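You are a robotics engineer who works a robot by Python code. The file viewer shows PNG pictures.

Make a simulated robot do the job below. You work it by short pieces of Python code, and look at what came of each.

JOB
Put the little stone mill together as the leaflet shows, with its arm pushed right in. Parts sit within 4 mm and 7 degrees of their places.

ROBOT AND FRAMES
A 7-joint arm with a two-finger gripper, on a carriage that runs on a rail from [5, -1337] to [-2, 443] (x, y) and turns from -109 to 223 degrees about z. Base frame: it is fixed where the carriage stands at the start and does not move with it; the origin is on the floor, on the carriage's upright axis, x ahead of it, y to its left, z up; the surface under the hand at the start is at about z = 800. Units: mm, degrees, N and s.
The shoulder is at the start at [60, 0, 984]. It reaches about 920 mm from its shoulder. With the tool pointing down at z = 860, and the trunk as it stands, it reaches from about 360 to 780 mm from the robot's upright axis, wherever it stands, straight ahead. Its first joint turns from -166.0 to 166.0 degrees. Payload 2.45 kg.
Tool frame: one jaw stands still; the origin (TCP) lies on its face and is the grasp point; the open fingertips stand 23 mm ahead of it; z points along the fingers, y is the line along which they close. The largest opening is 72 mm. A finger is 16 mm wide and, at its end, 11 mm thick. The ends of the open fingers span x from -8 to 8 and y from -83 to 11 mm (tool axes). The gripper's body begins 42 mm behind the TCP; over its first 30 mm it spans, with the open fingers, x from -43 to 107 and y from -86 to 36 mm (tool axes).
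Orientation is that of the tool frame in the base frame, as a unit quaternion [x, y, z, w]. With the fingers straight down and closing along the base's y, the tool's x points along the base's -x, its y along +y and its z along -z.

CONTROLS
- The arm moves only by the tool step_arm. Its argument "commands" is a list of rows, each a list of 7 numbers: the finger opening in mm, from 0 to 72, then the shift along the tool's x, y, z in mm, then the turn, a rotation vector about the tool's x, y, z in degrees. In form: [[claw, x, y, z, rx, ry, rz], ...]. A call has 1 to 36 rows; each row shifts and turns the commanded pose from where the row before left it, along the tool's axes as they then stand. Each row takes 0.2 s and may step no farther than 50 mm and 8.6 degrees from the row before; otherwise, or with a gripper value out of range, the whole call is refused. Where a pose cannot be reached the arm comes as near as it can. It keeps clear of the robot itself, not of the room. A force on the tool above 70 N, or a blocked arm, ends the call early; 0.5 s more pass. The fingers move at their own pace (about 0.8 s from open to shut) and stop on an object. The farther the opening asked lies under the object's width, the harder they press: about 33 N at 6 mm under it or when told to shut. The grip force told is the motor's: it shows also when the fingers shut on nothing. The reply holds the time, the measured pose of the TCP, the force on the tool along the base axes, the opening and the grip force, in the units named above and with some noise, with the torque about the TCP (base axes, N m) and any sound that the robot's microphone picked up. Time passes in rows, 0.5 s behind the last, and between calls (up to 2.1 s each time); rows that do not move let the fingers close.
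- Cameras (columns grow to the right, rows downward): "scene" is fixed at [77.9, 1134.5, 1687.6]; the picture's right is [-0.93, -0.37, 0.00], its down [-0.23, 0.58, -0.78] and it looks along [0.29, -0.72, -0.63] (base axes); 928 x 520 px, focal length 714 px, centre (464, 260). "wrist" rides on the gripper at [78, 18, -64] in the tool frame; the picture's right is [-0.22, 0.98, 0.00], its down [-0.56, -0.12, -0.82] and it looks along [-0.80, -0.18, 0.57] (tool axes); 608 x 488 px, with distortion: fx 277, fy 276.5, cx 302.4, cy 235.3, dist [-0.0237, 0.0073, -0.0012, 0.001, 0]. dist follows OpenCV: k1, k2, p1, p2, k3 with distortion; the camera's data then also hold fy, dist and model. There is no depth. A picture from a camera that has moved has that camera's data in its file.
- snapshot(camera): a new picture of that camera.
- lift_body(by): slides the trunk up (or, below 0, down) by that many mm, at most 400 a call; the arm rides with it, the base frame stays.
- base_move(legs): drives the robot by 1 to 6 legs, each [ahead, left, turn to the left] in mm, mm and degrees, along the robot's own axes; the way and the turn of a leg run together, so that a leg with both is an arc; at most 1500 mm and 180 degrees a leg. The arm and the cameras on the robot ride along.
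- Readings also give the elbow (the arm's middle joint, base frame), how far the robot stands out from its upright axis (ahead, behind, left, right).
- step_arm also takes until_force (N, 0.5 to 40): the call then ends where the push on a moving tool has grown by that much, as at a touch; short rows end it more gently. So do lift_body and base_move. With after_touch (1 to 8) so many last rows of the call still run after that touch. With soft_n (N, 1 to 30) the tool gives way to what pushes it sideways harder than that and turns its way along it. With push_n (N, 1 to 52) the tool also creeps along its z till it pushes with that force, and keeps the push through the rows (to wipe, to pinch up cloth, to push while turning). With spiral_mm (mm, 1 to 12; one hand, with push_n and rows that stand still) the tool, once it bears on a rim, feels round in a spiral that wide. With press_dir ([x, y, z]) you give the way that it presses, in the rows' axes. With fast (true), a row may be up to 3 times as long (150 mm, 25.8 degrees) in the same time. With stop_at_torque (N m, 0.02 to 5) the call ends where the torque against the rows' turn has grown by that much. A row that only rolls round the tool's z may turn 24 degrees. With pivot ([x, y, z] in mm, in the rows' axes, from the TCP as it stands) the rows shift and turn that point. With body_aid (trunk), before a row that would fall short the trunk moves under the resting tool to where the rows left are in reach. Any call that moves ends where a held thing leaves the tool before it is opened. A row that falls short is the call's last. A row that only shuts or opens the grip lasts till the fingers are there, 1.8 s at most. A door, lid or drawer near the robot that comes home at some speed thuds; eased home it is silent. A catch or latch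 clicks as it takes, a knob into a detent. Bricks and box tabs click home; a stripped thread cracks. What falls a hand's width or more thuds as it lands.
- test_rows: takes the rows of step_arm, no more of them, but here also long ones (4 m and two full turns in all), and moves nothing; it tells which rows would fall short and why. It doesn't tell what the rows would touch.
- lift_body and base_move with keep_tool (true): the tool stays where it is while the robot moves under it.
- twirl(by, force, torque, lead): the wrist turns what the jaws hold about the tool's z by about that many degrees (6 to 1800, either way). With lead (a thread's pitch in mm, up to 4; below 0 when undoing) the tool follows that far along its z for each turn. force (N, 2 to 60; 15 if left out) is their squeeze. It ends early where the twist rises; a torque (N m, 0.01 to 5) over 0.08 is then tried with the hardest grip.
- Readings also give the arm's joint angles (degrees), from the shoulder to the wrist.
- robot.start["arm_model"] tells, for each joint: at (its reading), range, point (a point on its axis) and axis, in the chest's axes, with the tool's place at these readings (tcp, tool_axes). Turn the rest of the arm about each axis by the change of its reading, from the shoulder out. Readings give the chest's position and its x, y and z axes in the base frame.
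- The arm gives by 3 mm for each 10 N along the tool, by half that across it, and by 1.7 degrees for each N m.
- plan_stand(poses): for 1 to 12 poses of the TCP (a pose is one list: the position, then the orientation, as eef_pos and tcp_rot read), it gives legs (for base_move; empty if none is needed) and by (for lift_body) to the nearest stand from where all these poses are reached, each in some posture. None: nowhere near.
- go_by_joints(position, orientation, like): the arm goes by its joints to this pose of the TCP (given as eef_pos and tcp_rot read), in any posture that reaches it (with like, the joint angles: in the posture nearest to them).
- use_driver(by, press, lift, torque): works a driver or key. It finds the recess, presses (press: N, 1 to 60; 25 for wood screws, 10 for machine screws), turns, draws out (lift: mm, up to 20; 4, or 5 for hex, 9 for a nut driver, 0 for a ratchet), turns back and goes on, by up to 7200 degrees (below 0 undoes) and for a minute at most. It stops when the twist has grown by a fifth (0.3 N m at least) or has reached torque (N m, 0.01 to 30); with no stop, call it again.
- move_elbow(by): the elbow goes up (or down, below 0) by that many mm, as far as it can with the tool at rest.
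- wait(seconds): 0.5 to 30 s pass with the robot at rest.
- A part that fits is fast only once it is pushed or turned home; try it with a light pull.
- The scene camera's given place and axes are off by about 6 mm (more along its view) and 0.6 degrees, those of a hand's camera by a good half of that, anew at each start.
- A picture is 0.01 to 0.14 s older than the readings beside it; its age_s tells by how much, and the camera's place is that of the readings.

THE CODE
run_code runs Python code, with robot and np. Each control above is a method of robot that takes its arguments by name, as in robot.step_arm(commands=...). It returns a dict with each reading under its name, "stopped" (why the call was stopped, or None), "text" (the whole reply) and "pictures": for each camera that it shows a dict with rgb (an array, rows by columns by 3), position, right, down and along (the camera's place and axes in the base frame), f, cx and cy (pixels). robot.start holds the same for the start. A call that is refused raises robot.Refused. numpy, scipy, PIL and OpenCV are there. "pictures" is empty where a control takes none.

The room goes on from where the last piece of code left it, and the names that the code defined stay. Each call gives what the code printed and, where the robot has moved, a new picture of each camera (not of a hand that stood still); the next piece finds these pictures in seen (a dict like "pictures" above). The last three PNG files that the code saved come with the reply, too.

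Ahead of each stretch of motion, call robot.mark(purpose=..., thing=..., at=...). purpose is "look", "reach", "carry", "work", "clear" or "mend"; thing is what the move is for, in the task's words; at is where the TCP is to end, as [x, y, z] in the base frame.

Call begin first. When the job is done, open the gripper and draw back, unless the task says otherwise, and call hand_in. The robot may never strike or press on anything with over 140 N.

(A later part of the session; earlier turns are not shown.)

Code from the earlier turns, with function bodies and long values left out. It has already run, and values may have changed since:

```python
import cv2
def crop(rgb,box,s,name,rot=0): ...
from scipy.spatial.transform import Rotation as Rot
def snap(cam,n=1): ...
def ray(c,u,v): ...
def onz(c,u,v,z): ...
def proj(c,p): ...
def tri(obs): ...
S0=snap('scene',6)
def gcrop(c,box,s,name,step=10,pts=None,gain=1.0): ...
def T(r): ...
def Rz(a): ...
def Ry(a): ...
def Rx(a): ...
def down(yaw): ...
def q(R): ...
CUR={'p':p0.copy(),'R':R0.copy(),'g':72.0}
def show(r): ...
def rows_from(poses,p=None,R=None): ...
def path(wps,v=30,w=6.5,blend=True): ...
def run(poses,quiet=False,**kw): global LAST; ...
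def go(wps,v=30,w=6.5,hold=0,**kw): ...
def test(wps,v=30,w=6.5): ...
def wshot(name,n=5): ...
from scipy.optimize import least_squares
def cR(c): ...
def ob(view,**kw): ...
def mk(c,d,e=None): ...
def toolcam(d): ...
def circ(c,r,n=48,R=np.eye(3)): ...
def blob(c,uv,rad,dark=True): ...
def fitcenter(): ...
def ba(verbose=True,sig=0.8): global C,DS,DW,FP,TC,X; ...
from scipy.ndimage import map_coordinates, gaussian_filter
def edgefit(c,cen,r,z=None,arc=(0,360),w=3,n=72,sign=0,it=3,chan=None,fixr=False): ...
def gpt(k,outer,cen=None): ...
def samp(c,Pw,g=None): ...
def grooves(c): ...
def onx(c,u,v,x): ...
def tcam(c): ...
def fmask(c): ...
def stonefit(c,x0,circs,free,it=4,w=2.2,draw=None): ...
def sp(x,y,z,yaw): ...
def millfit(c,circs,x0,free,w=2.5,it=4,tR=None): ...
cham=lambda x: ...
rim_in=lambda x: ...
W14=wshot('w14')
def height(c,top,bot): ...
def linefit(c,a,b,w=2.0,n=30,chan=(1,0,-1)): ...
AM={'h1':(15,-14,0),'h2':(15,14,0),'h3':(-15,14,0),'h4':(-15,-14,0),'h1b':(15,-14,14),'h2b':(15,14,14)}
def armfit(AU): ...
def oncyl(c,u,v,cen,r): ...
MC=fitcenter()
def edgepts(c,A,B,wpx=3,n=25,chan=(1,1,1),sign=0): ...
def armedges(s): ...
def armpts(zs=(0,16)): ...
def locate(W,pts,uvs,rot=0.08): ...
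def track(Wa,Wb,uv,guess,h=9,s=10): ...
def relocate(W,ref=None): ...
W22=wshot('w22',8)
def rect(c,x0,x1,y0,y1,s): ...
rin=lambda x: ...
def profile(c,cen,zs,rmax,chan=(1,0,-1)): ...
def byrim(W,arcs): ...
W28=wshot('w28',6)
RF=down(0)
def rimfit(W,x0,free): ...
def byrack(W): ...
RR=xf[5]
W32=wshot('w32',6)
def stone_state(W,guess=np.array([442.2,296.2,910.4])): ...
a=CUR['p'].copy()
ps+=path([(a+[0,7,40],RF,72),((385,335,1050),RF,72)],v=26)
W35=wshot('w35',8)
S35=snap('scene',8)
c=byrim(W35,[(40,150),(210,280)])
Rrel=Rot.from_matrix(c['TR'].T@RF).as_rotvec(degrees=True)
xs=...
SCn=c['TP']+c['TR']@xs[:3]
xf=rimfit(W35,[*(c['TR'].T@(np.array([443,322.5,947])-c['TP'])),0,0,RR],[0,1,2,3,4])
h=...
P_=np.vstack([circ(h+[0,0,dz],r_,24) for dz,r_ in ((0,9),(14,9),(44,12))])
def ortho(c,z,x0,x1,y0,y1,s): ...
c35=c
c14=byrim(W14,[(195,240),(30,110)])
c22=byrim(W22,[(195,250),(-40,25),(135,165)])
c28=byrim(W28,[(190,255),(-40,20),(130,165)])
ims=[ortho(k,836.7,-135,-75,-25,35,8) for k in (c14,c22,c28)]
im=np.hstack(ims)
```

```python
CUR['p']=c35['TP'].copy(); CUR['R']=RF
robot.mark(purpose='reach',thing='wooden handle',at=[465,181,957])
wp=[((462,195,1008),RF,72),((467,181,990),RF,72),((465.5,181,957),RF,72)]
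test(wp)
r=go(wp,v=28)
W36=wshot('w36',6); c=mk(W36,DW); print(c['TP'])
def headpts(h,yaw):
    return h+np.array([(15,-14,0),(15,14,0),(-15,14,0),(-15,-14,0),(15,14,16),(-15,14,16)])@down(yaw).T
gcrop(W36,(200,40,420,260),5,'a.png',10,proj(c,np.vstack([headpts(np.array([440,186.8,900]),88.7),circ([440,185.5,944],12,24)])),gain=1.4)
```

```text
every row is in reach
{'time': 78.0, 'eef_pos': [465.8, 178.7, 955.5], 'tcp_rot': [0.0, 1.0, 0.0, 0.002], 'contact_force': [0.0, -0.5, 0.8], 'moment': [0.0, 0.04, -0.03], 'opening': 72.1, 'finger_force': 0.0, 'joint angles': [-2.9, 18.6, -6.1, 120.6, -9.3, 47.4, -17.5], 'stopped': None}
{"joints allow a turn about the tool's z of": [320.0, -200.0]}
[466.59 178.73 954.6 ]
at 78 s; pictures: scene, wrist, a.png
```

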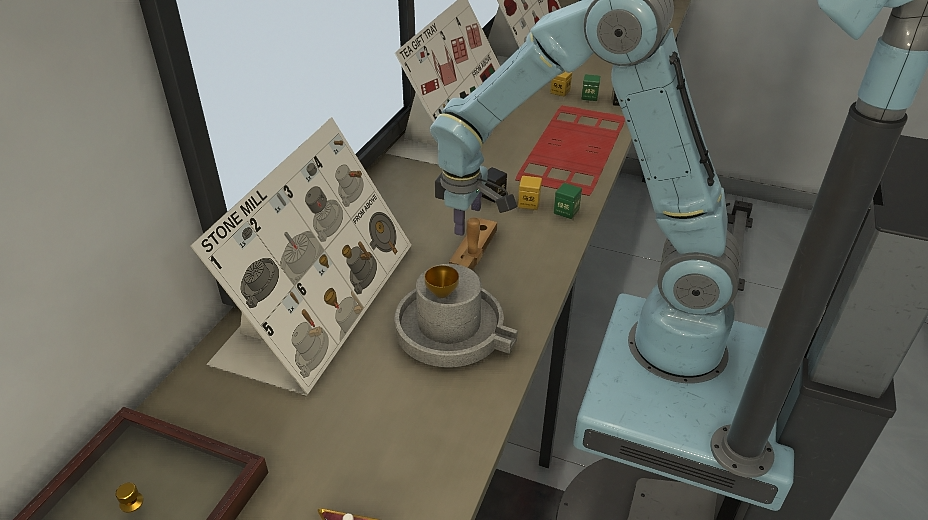

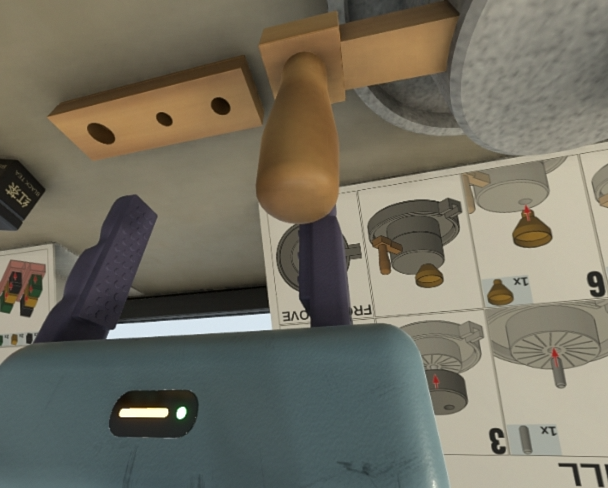

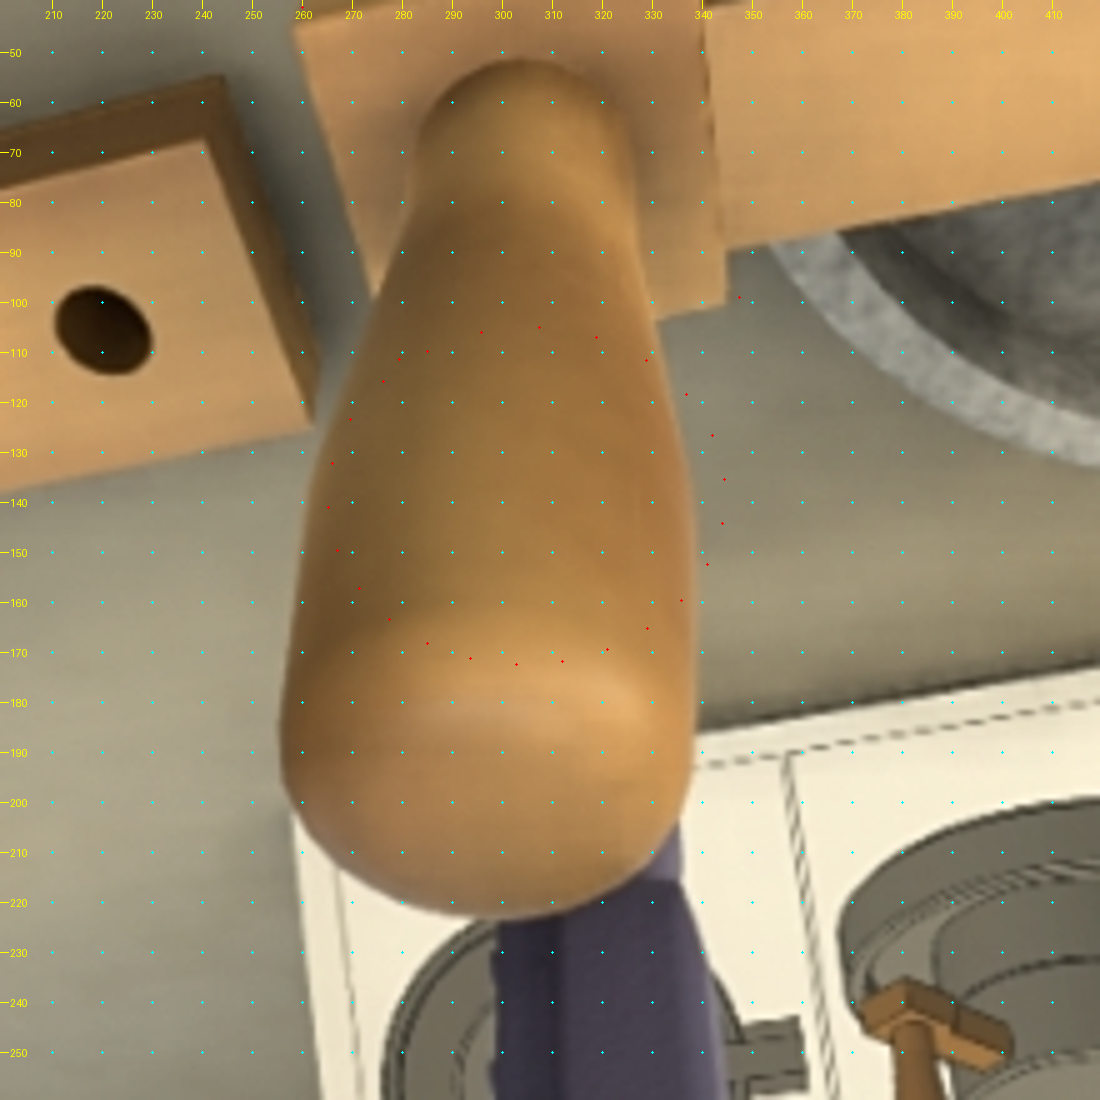

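```python
def byrack3(W):
    c=mk(W,DW); U=[tuple(proj(c,edgefit(c,X[k],r_,sign=1,w=3)[0])[0]) for k,r_ in (('rb',9.8),('rm',5.8),('r3',6.8))]
    return locate(W,[X['rb'],X['rm'],X['r3']],U)
c=byrack3(W36); C['w36']=c
gcrop(W36,(245,0,475,115),6,'a.png',10,proj(c,headpts(np.array([440,186.8,900]),88.7)),gain=1.4)
S36=snap('scene',8); gcrop(S36,(450,210,495,275),14,'b.png',5,proj(C['s'],np.vstack([headpts(np.array([440,186.8,900]),88.7),circ([440,186.8,966],10.5,24)])),gain=1.4)
print(tri([(c,258.2,45.5),(c35,133.8,140.5)]),tri([(c,344.5,100.3),(c35,179,160)]))
print(profile(c,(440,186),np.arange(905,966,6),19,chan=(1,0,-1)))
```

```text
E [-0.24  0.83  0.33  0.01  0.   -0.02] TP [466.34 179.55 954.93] res [-0.09 -0.09  0.04  0.05  0.07  0.03]
(array([427.13, 171.26, 897.87]), [0.3, 0.3]) (array([454.  , 200.99, 900.75]), [0.2, 0.2])
[[905.  911.  917.  923.  929.  935.  941.  947.  953.  959.  965. ]
 [ 22.5  21.   26.1  20.4  21.6  22.7  23.9  23.7  23.2  22.5  21.3]
 [ -2.3  -1.7   2.   -0.7  -1.   -1.1  -1.4  -1.5  -1.7  -1.8  -1.8]]
at 78 s; pictures: a.png, b.png
```

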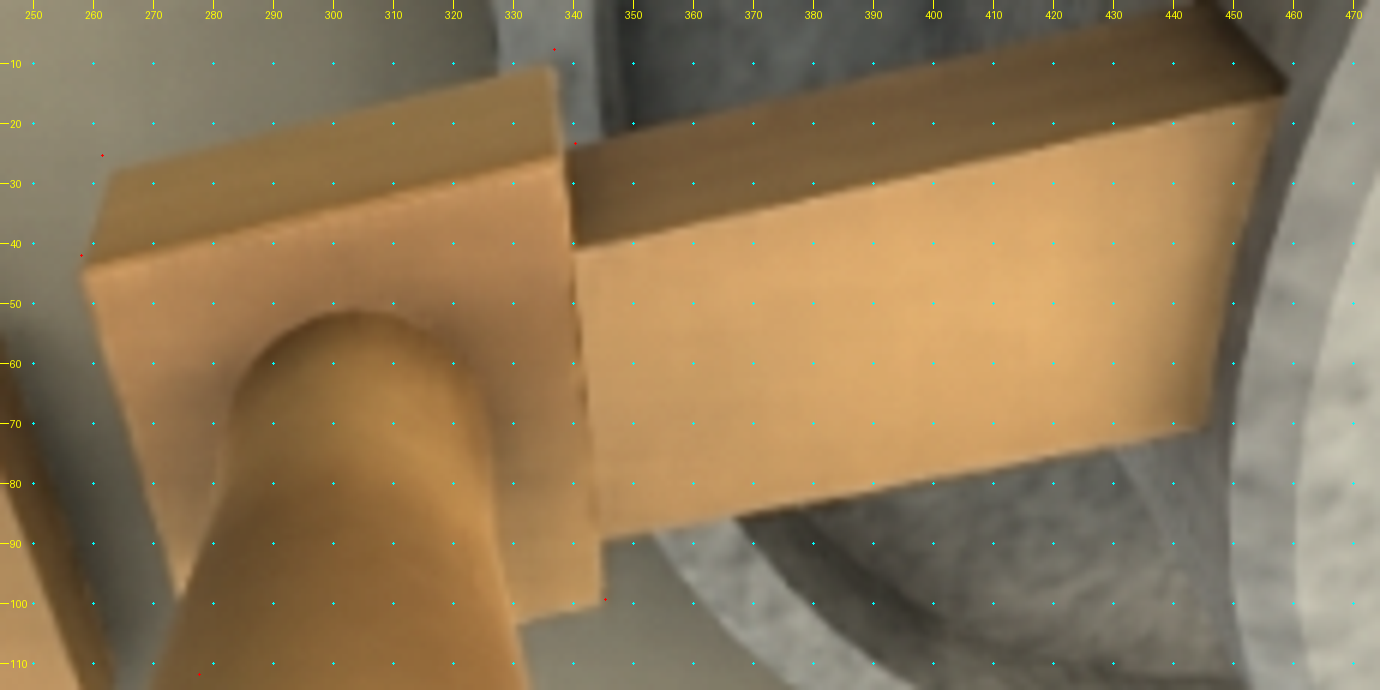

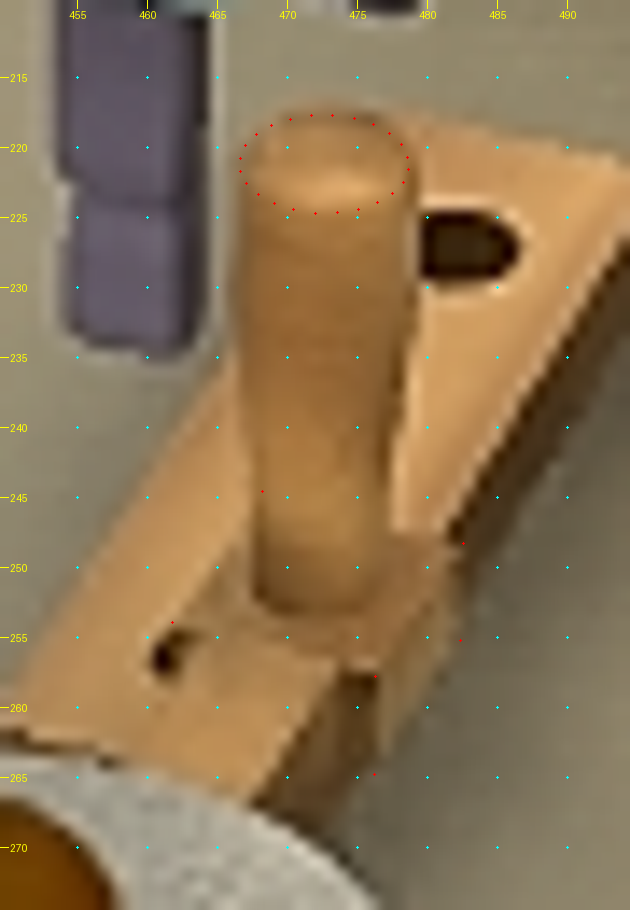

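```python
CUR['p']=c['TP'].copy()
robot.mark(purpose='work',thing='wooden handle',at=[452,180,955])
r=run([(np.array([x_,179.9,955]),RF,72) for x_ in (463,460,457.5,455.5,453.8,452.5)],until_force=6)
W37=wshot('w37',6); c=byrack3(W37); C['w37']=c
S37=snap('scene',8)
hp=headpts(np.array([435.5,186.6,899.5]),86.5)
gcrop(W37,(245,0,475,140),6,'a.png',10,proj(c,hp),gain=1.4)
gcrop(S37,(450,210,495,275),14,'b.png',5,proj(C['s'],np.vstack([hp,circ([435.5,186,966],10.5,24)])),gain=1.4)
```

```text
{'time': 79.5, 'eef_pos': [450.5, 180.9, 956.2], 'tcp_rot': [0.0, 1.0, -0.001, 0.002], 'contact_force': [-0.8, -0.8, 0.7], 'moment': [0.0, -0.01, -0.01], 'opening': 72.1, 'finger_force': 0.0, 'joint angles': [-3.2, 16.8, -6.1, 123.3, -9.2, 46.2, -16.9], 'stopped': None}
{"joints allow a turn about the tool's z of": [320.0, -200.0]}
E [-0.77  0.05 -0.23  0.02  0.01 -0.03] TP [450.36 181.16 956.62] res [-0.08 -0.2   0.04  0.02  0.03  0.15]
at 80 s; pictures: scene, wrist, a.png, b.png
```

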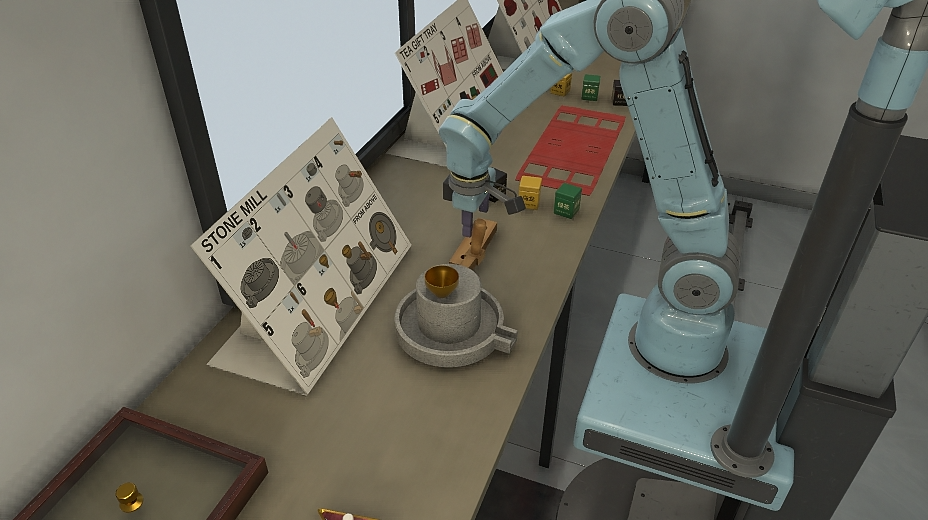

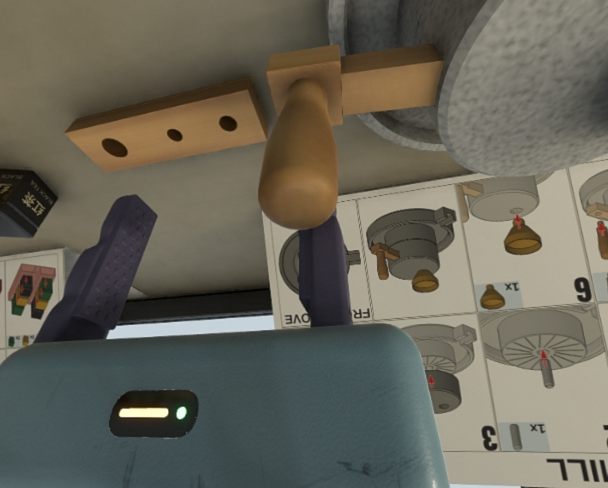

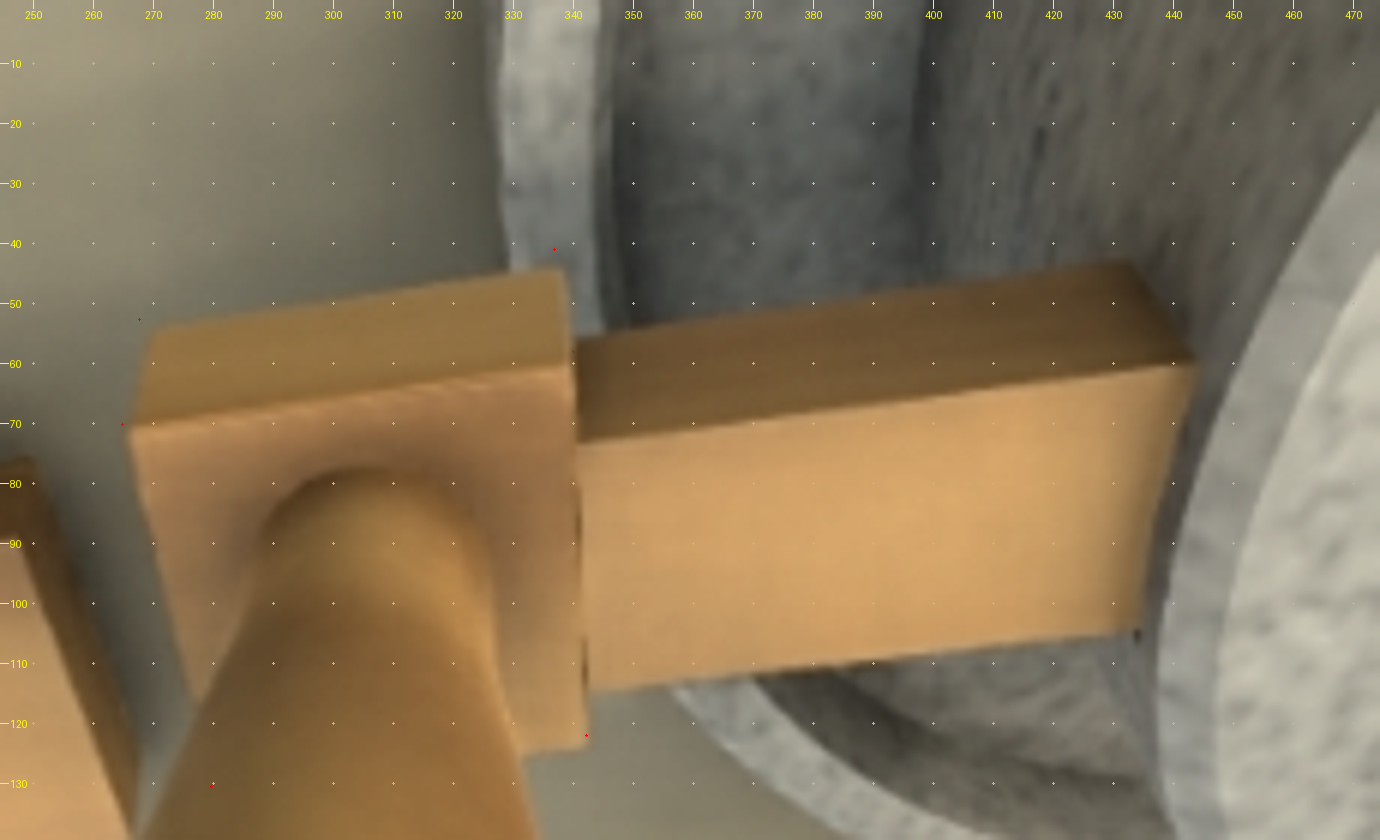

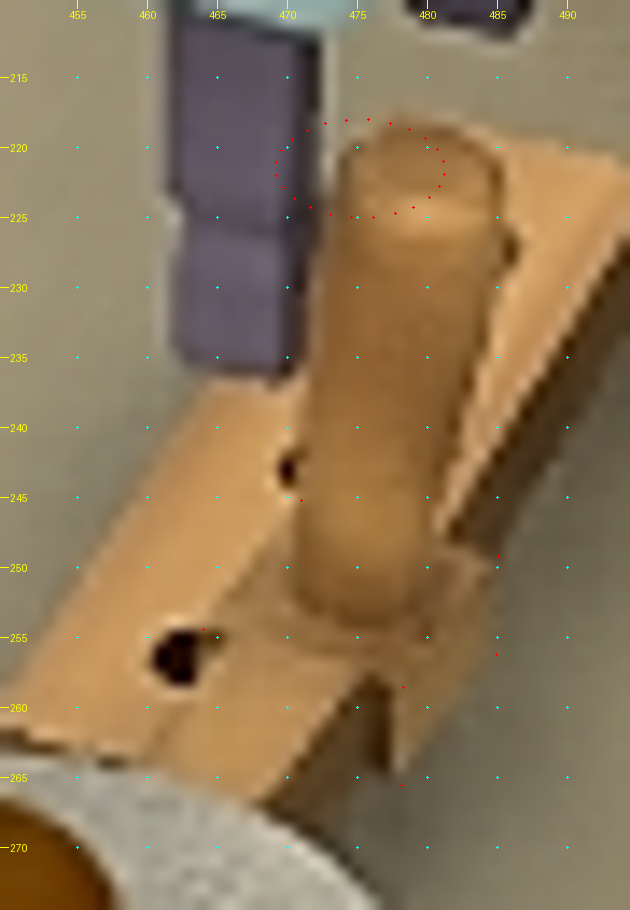

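```python
robot.mark(purpose='clear',thing='wooden handle',at=[410,140,1060])
r=run([(np.array([x_,179.9,z_]),RF,72) for x_,z_ in ((455,955),(459,955),(464,958),(467,968))])
W38=wshot('w38',6); c=byrack3(W38); C['w38']=c
S38=snap('scene',8)
gcrop(W38,(245,0,475,140),6,'a.png',10,proj(c,hp),gain=1.4)
gcrop(S38,(450,210,495,275),14,'b.png',5,proj(C['s'],np.vstack([hp,circ([435.5,186,966],10.5,24)])),gain=1.4)
print(profile(c,(436,186.6),np.arange(923,966,6),19,chan=(1,0,-1)))
```

```text
{'time': 80.8, 'eef_pos': [466.2, 180.5, 969.9], 'tcp_rot': [0.0, 1.0, -0.001, 0.002], 'contact_force': [-0.5, -0.1, 0.3], 'moment': [0.0, 0.01, 0.01], 'opening': 72.1, 'finger_force': 0.0, 'joint angles': [-3.1, 17.1, -6.2, 119.4, -10.6, 50.4, -17.9], 'stopped': None}
{"joints allow a turn about the tool's z of": [320.0, -200.0]}
E [-0.3   0.13 -0.53  0.02  0.01 -0.03] TP [466.66 180.38 970.5 ] res [-0.04 -0.23  0.04  0.07  0.    0.13]
[[923.  929.  935.  941.  947.  953.  959.  965. ]
 [ 26.6  23.6  16.9  16.1  18.7  23.5  22.9  21.4]
 [  0.6  -2.    1.8   2.3   0.7  -2.3  -2.4  -2.4]]
at 81 s; pictures: scene, wrist, a.png, b.png
```

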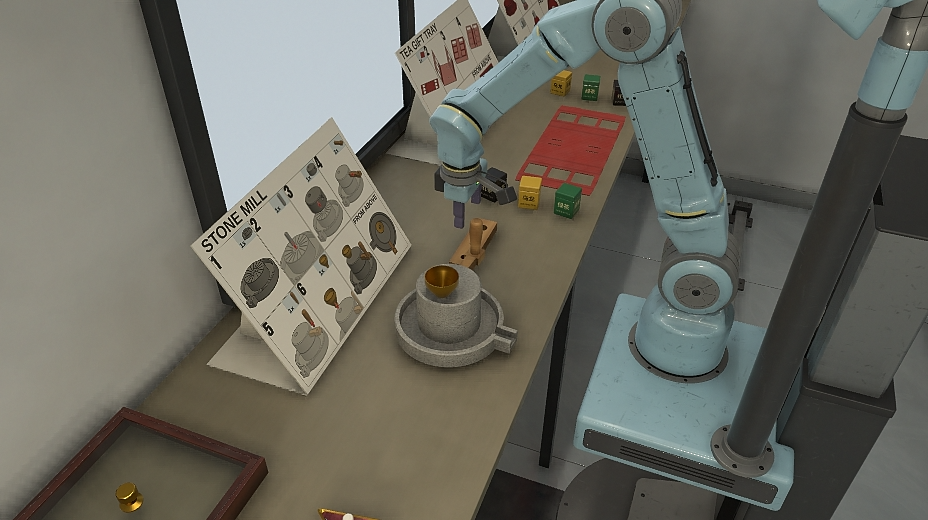

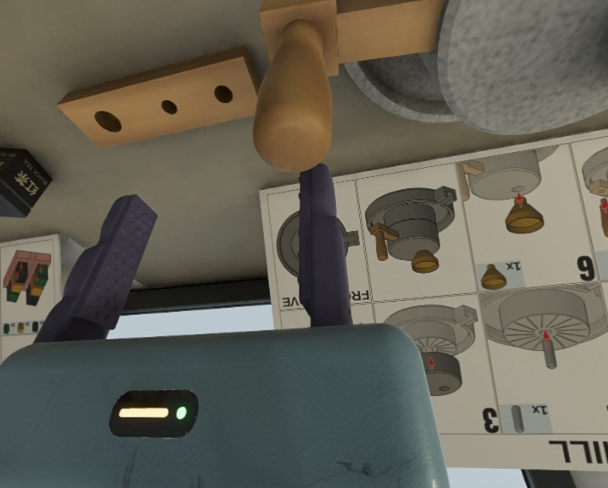

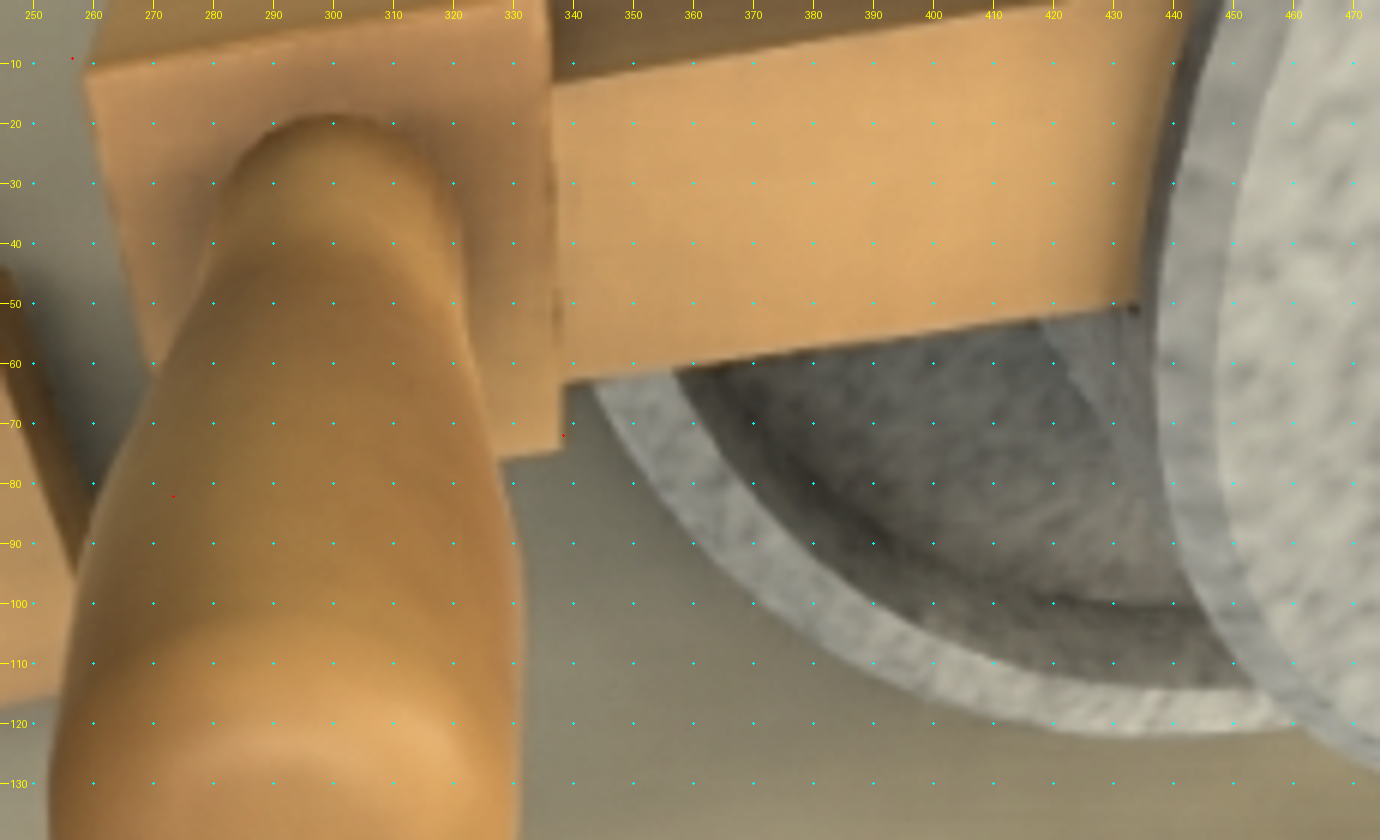

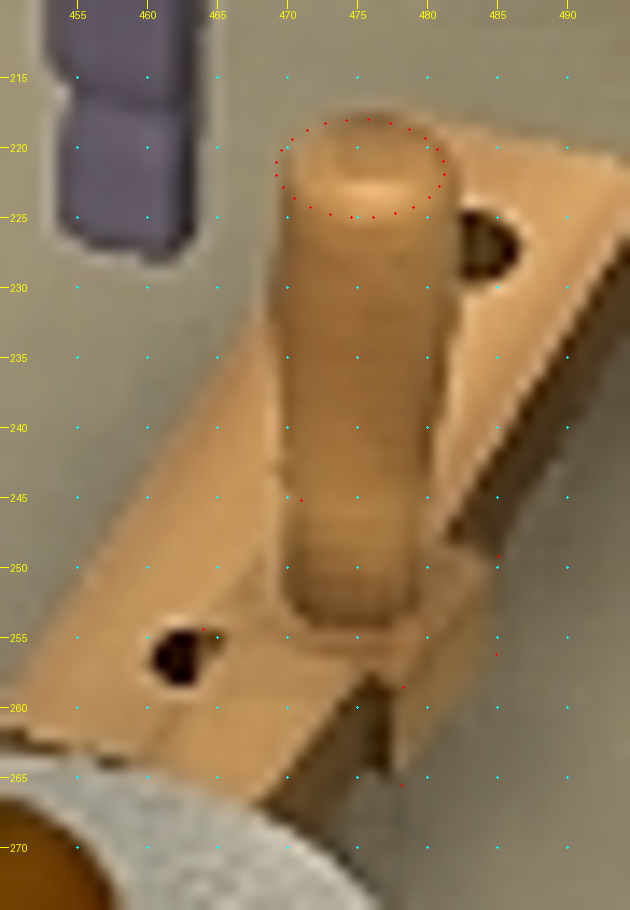

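```python
r=go([((468,180,1010),RF,72),((410,140,1060),RF,72)],v=26)
W39=wshot('w39',8); c=byrack3(W39); S39=snap('scene',8)
Rrel=Rot.from_matrix(c['TR'].T@RF).as_rotvec(degrees=True)
xs=stonefit(W39,[*(c['TR'].T@(np.array([442,294.5,910.4])-c['TP'])),Rrel[0],Rrel[1],93,52,47,28,9.6],[('top',-180,-20,0),('cham',-120,-20,0)],[0,1],w=1.8,it=5)
print('stone',c['TP']+c['TR']@xs[:3]-MC)
gcrop(W39,(300,20,608,230),4.5,'a.png',20,proj(c,np.vstack([hp,circ([443.7,322,947.3],27.4,24)])),gain=1.3)
gcrop(S39,(380,190,540,380),6,'b.png',10)
for nm,uv in dict(black=(493,176),yellow=(529,198),green=(567,203),spout=(508,338),leaflet=(307,385)).items(): print(nm,track(S0,S39,uv,uv,h=8,s=4))
```

```text
{'time': 82.4, 'eef_pos': [406.4, 138.7, 1061.5], 'tcp_rot': [0.0, 1.0, 0.001, 0.003], 'contact_force': [-0.3, 0.1, -0.4], 'moment': [0.0, -0.04, 0.0], 'opening': 72.1, 'finger_force': 0.0, 'joint angles': [0.7, 3.0, -8.8, 120.0, -17.5, 66.5, -28.0], 'stopped': None}
{"joints allow a turn about the tool's z of": [200.0, -140.0]}
E [ 0.52  0.06  0.96 -0.   -0.02 -0.  ] TP [ 408.53  138.14 1060.62] res [-0.12 -0.01  0.04  0.04  0.08  0.02]
fit [-32.78 156.18 150.56   0.07   0.28  93.    52.    47.    28.     9.6 ] med px 0.16 100 hole [-34.24 184.15 150.6 ] bottom centre [-32.55 156.13 197.56]
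stone [-0.01  0.38 47.83]
black ((492.8, 176.0), 0.8005830645561218)
yellow ((529.0, 198.0), 0.9972672462463379)
green ((567.0, 203.0), 0.9912399649620056)
spout ((508.0, 338.0), 0.9866889715194702)
leaflet ((307.0, 385.0), 0.9917895197868347)
at 82 s; pictures: scene, wrist, a.png, b.png
```

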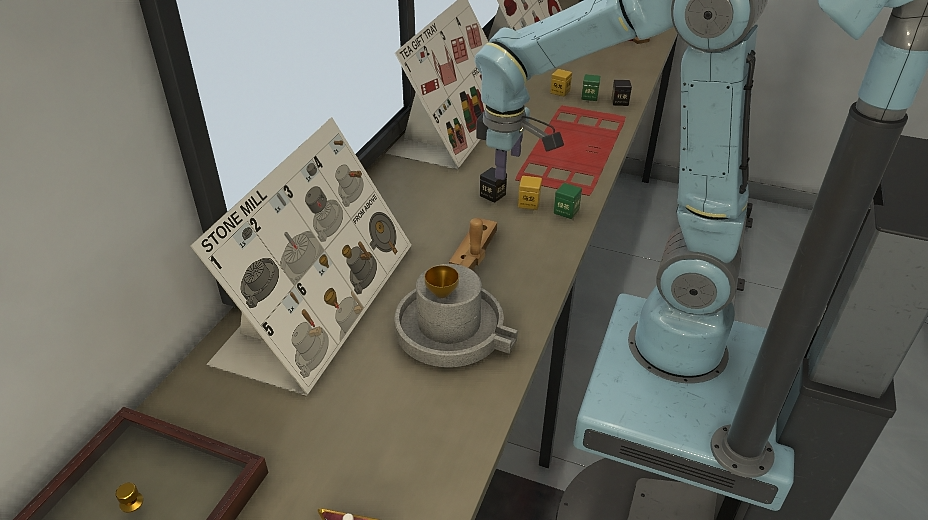

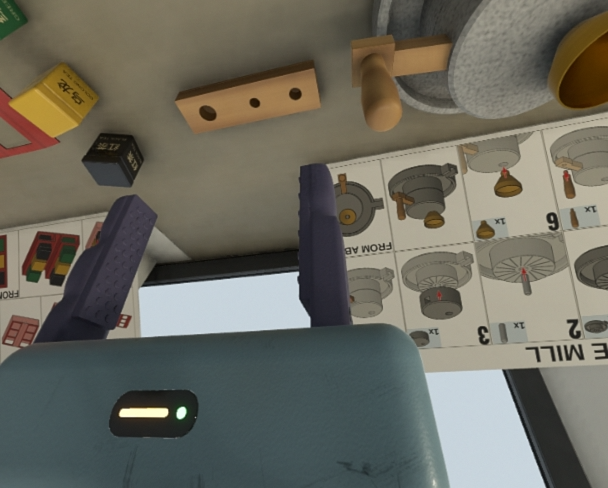

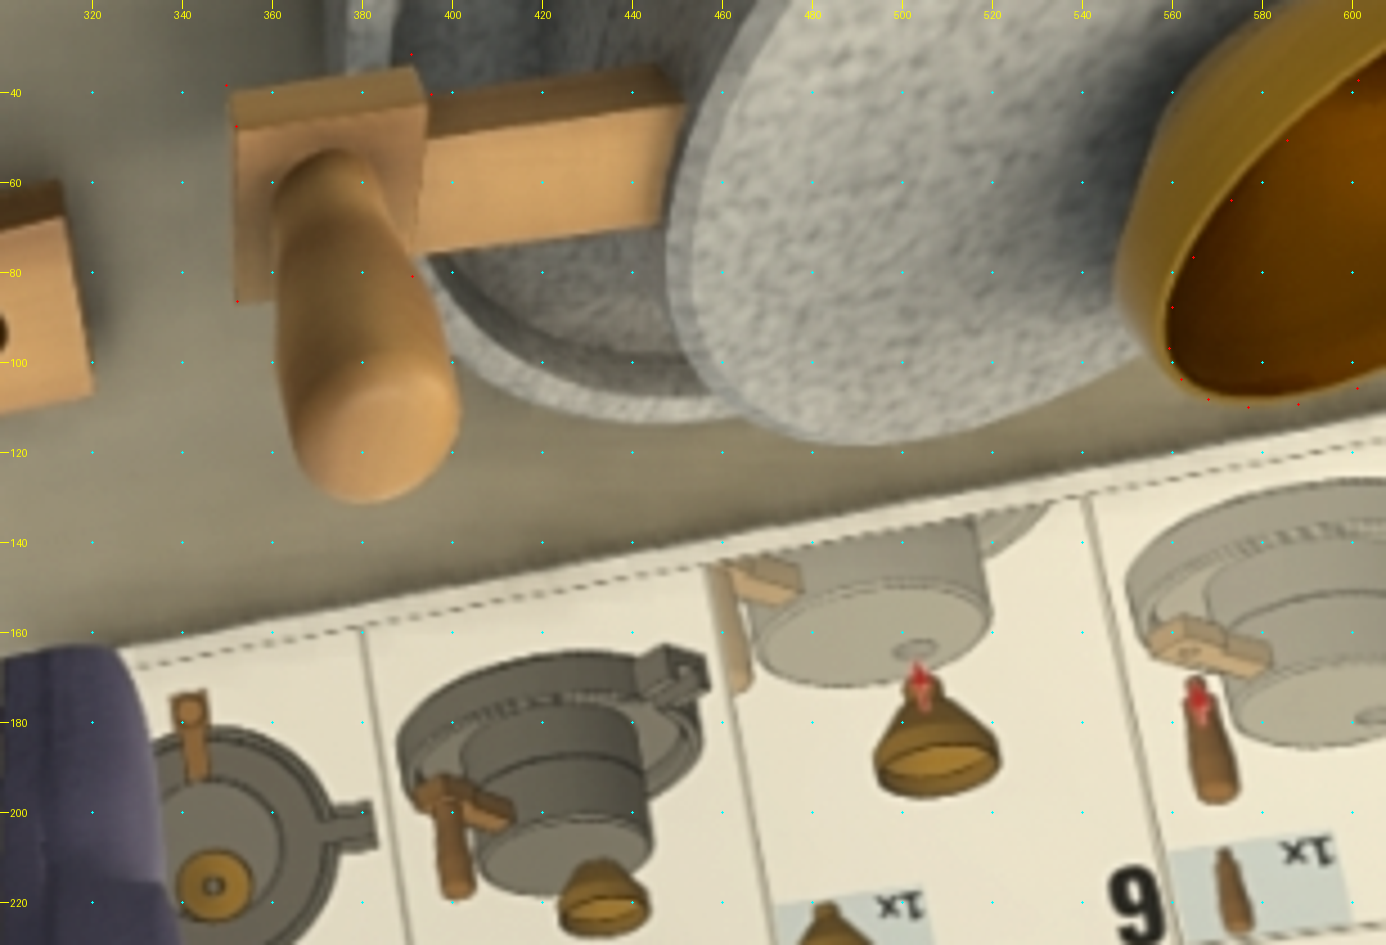

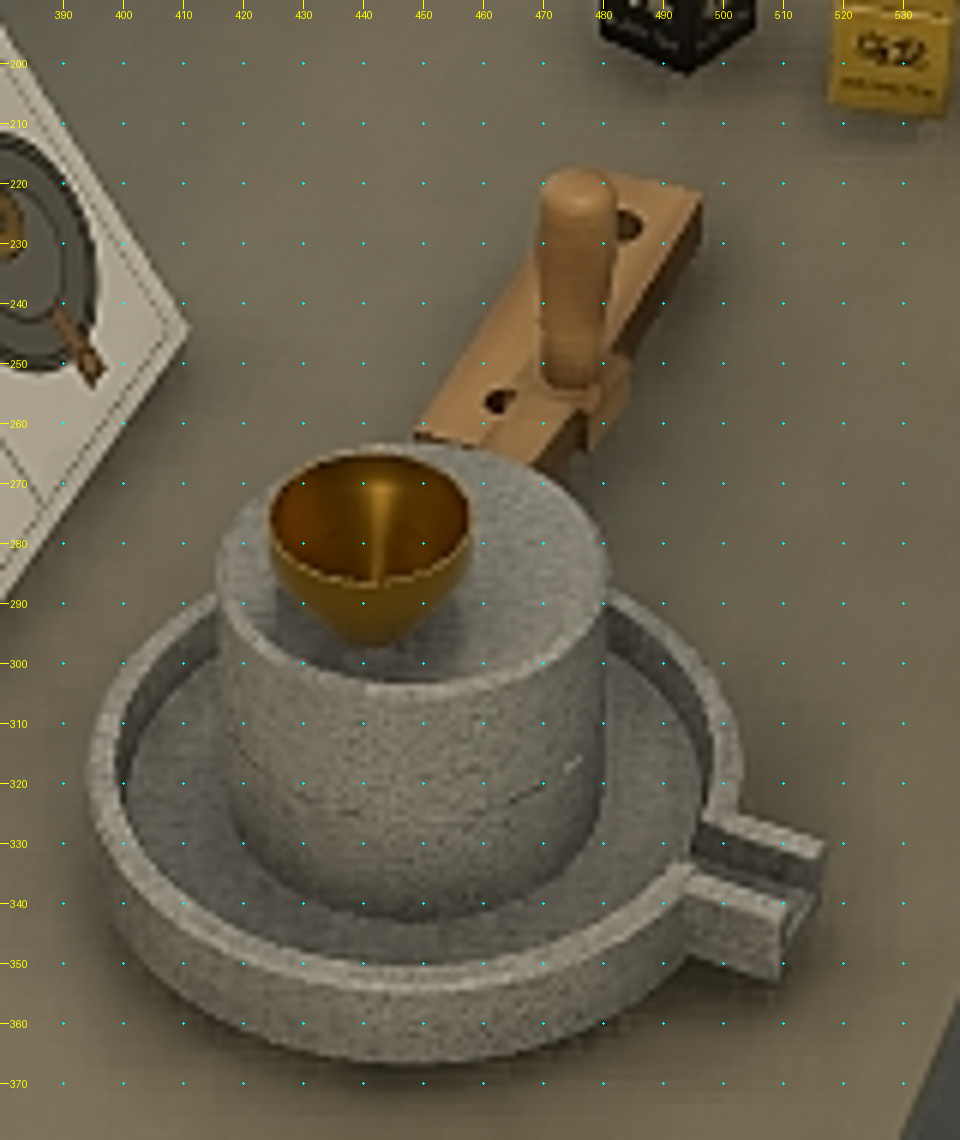

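```python
C['w39']=c
def stoneyaw(ca,cena,cb,cenb,amin,amax):
    rr=np.linspace(30,50,41); aa=np.arange(amin,amax,0.25)
    def pol(c,cen,da):
        A=np.radians(aa+da); I=samp(c,np.array(cen)+rr[:,None,None]*np.stack([np.cos(A),np.sin(A),0*A],1)[None]); I=np.nan_to_num(I,nan=np.nanmean(I))
        return gaussian_filter(I,(1.5,4))-gaussian_filter(I,(8,24))
    A=pol(ca,cena,0); ds=np.arange(-5,5,0.1); sc=[np.corrcoef(A.ravel(),pol(cb,cenb,d).ravel())[0,1] for d in ds]; return ds[np.argmax(sc)],max(sc)
S9=c['TP']+c['TR']@xs[:3]
print('turn since w35',stoneyaw(c35,SCn,c,S9,220,330))
print('turn since w32 (88.1)',stoneyaw(mk(W32,DW),[441.89,295.96,909.98],c,S9,220,310))
Rr=mk(W32,DW)['TR']; v=Rr@[np.cos(np.radians(91.88)),np.sin(np.radians(91.88)),0]; print(np.degrees(np.arctan2(v[1],v[0])))
AM.update(sR=(-15,9,0),sL=(-15,-9,0))
O={'w39':dict(h2=(351.6,48.3),h3=(394.3,41.8),h1=(351.7,87),h2b=(350.3,39.7),h3b=(391.3,34.3)),
   'w38':dict(h2=(258.4,11.8),h4=(338.2,74.6),sR=(336.3,13.5),sL=(338,63.5))}
LN={'w39':[((445,42.8),9),((440,70),-9)],'w38':[((415,0.8),9),((425,52),-9)]}
def f(x):
    R=down(86.5)@Rot.from_rotvec(np.radians(x[3:])).as_matrix(); out=[]
    for v in O:
        out.append((proj(C[v],x[:3]+np.array([AM[k] for k in O[v]])@R.T)-np.array(list(O[v].values()))).ravel())
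        for uv,y in LN[v]:
            a,b=proj(C[v],x[:3]+np.array([(-35,y,0),(-55,y,0)])@R.T); t=(b-a)/np.linalg.norm(b-a); out.append([(np.array(uv)-a)@[-t[1],t[0]]])
    return np.concatenate(out)
s=least_squares(f,[436,186.6,899.5,0,0,0]); print(s.x,s.fun)
R=down(86.5)@Rot.from_rotvec(np.radians(s.x[3:])).as_matrix()
for xx in (0,-35,-53,-85): print(xx,s.x[:3]+R@[xx,0,8])
```

```text
turn since w35 (np.float64(-1.7763568394002505e-14), np.float64(0.9303569519808849))
turn since w32 (88.1) (np.float64(-0.10000000000001741), np.float64(0.4121494249350744))
88.01737459232736
[437.08 186.51 897.61   2.55  -2.86  -0.04] [ 0.09 -0.12  0.28  0.23  0.38  0.23  0.23  0.3   0.08 -0.33 -0.07  0.18  0.21 -0.51  0.17  0.44 -0.73  0.41 -0.17 -0.25 -0.24  0.45]
0 [437.46 186.89 889.63]
-35 [439.53 221.79 891.37]
-53 [440.6  239.73 892.27]
-85 [442.49 271.64 893.87]
at 82 s; pictures: none, as the robot has not moved
```

```python
S40=snap('scene',12); cs2=dict(C['s']); cs2['rgb']=S40['rgb']
def wire(x):
    R=down(86.5)@Rot.from_rotvec(np.radians(x[3:])).as_matrix(); L=[]
    for a,b in (((15,14,0),(-15,14,0)),((15,14,16),(-15,14,16)),((15,-14,0),(-15,-14,0)),((15,14,0),(15,-14,0)),((-15,14,0),(-15,9,0)),((-15,-14,0),(-15,-9,0)),((-15,14,0),(-15,14,16)),((15,14,0),(15,14,16)),((-15,9,0),(-53,9,0)),((-15,-9,0),(-53,-9,0)),((-15,9,16),(-53,9,16))):
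        L.append(np.linspace(a,b,int(np.linalg.norm(np.subtract(a,b))/3)+2))
    return x[:3]+np.vstack(L)@R.T
xA=s.x.copy()
gcrop(S40,(455,240,492,275),28,'a.png',5,proj(cs2,wire(xA)),gain=1.5)
gcrop(W39,(340,22,465,100),10,'b.png',10,proj(C['w39'],wire(xA)),gain=1.4)
gcrop(W37,(255,30,455,135),7,'c.png',10,proj(C['w37'],wire(xA)),gain=1.4)
```

```text
at 82 s; pictures: a.png, b.png, c.png
```

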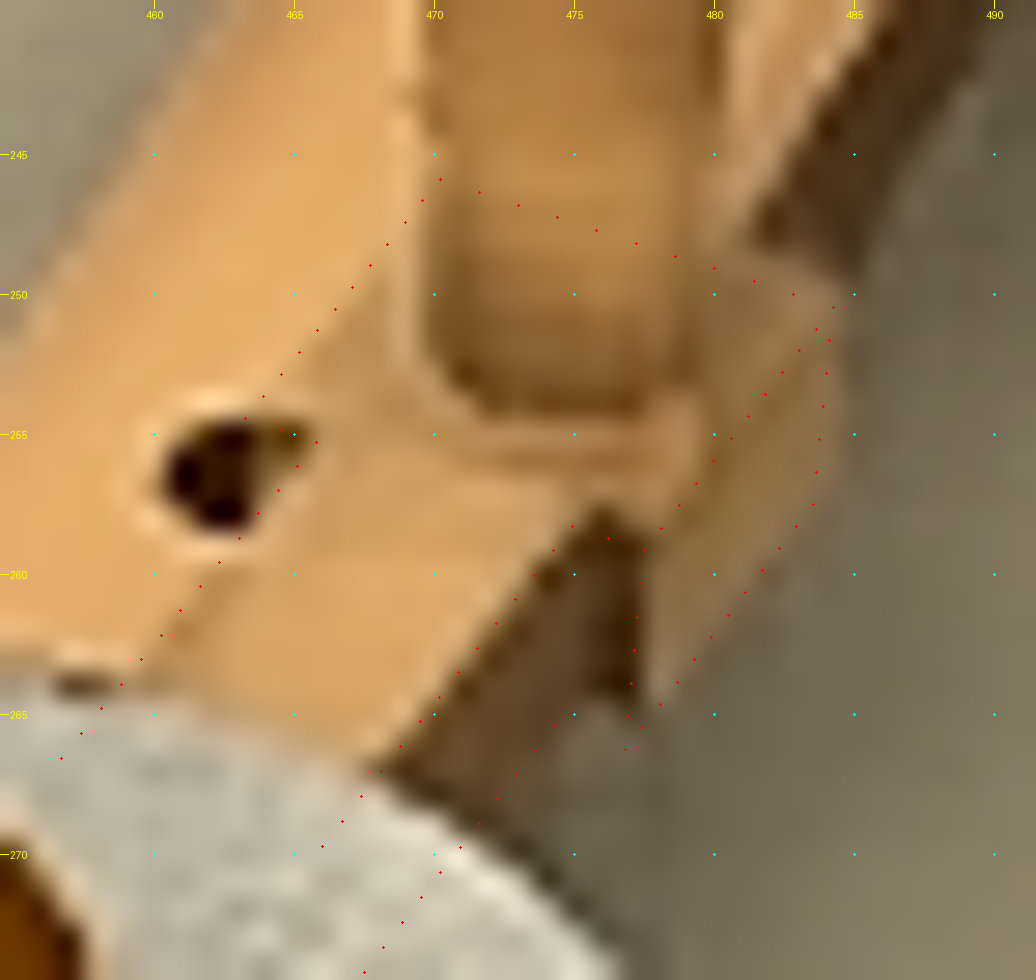

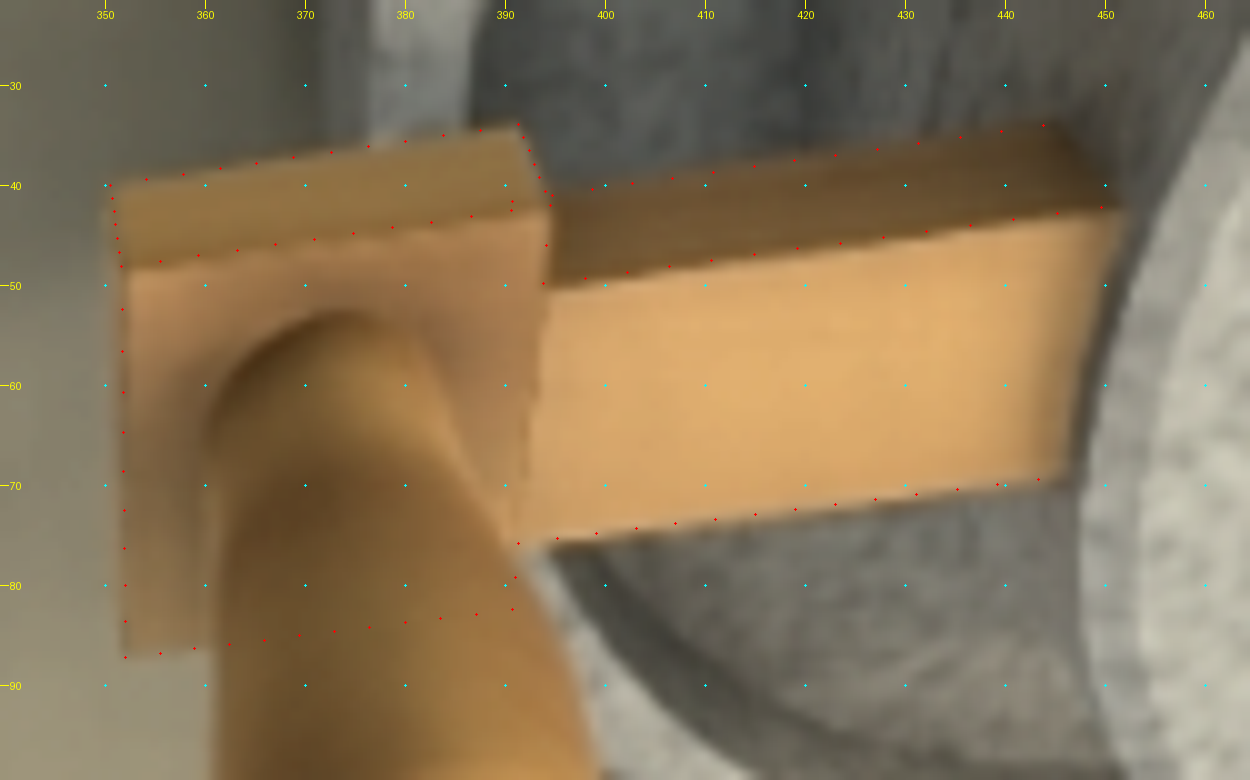

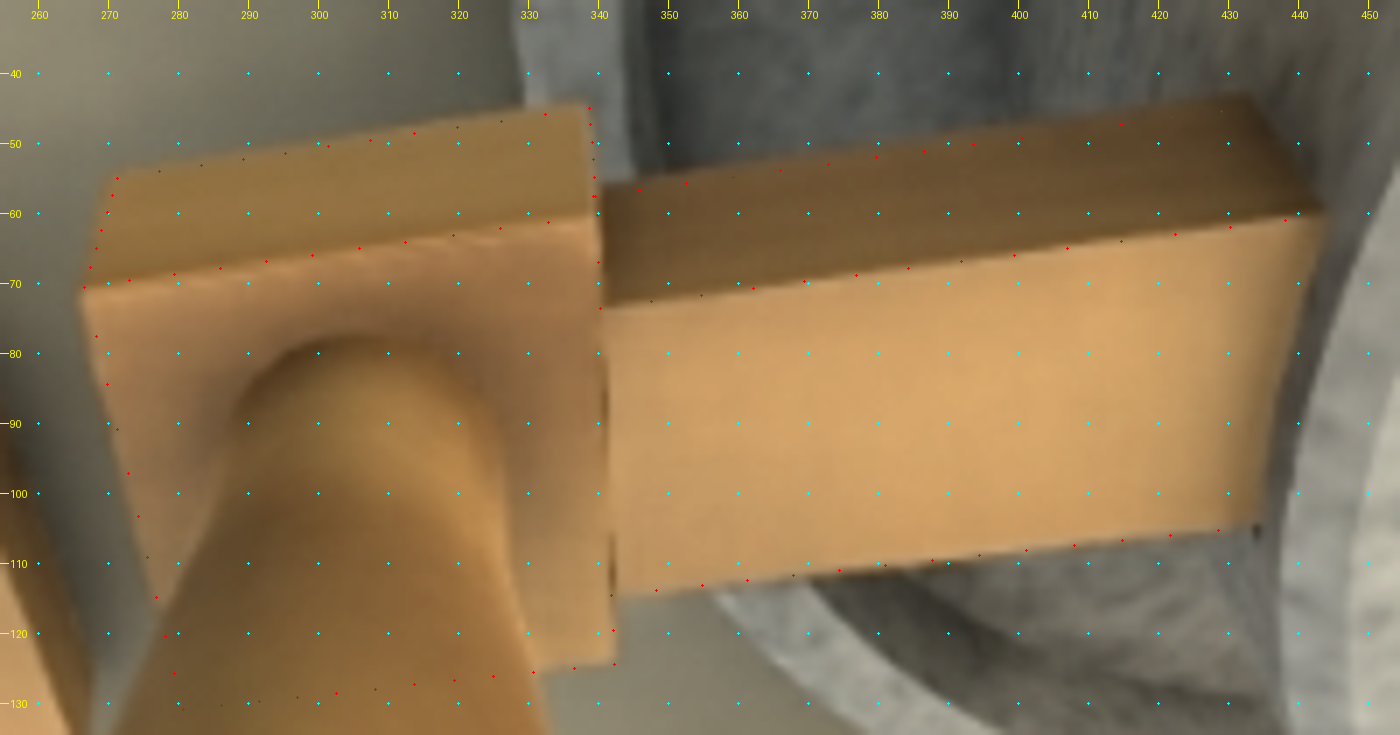

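Request:
hand_in()

```text
Handed in.
```

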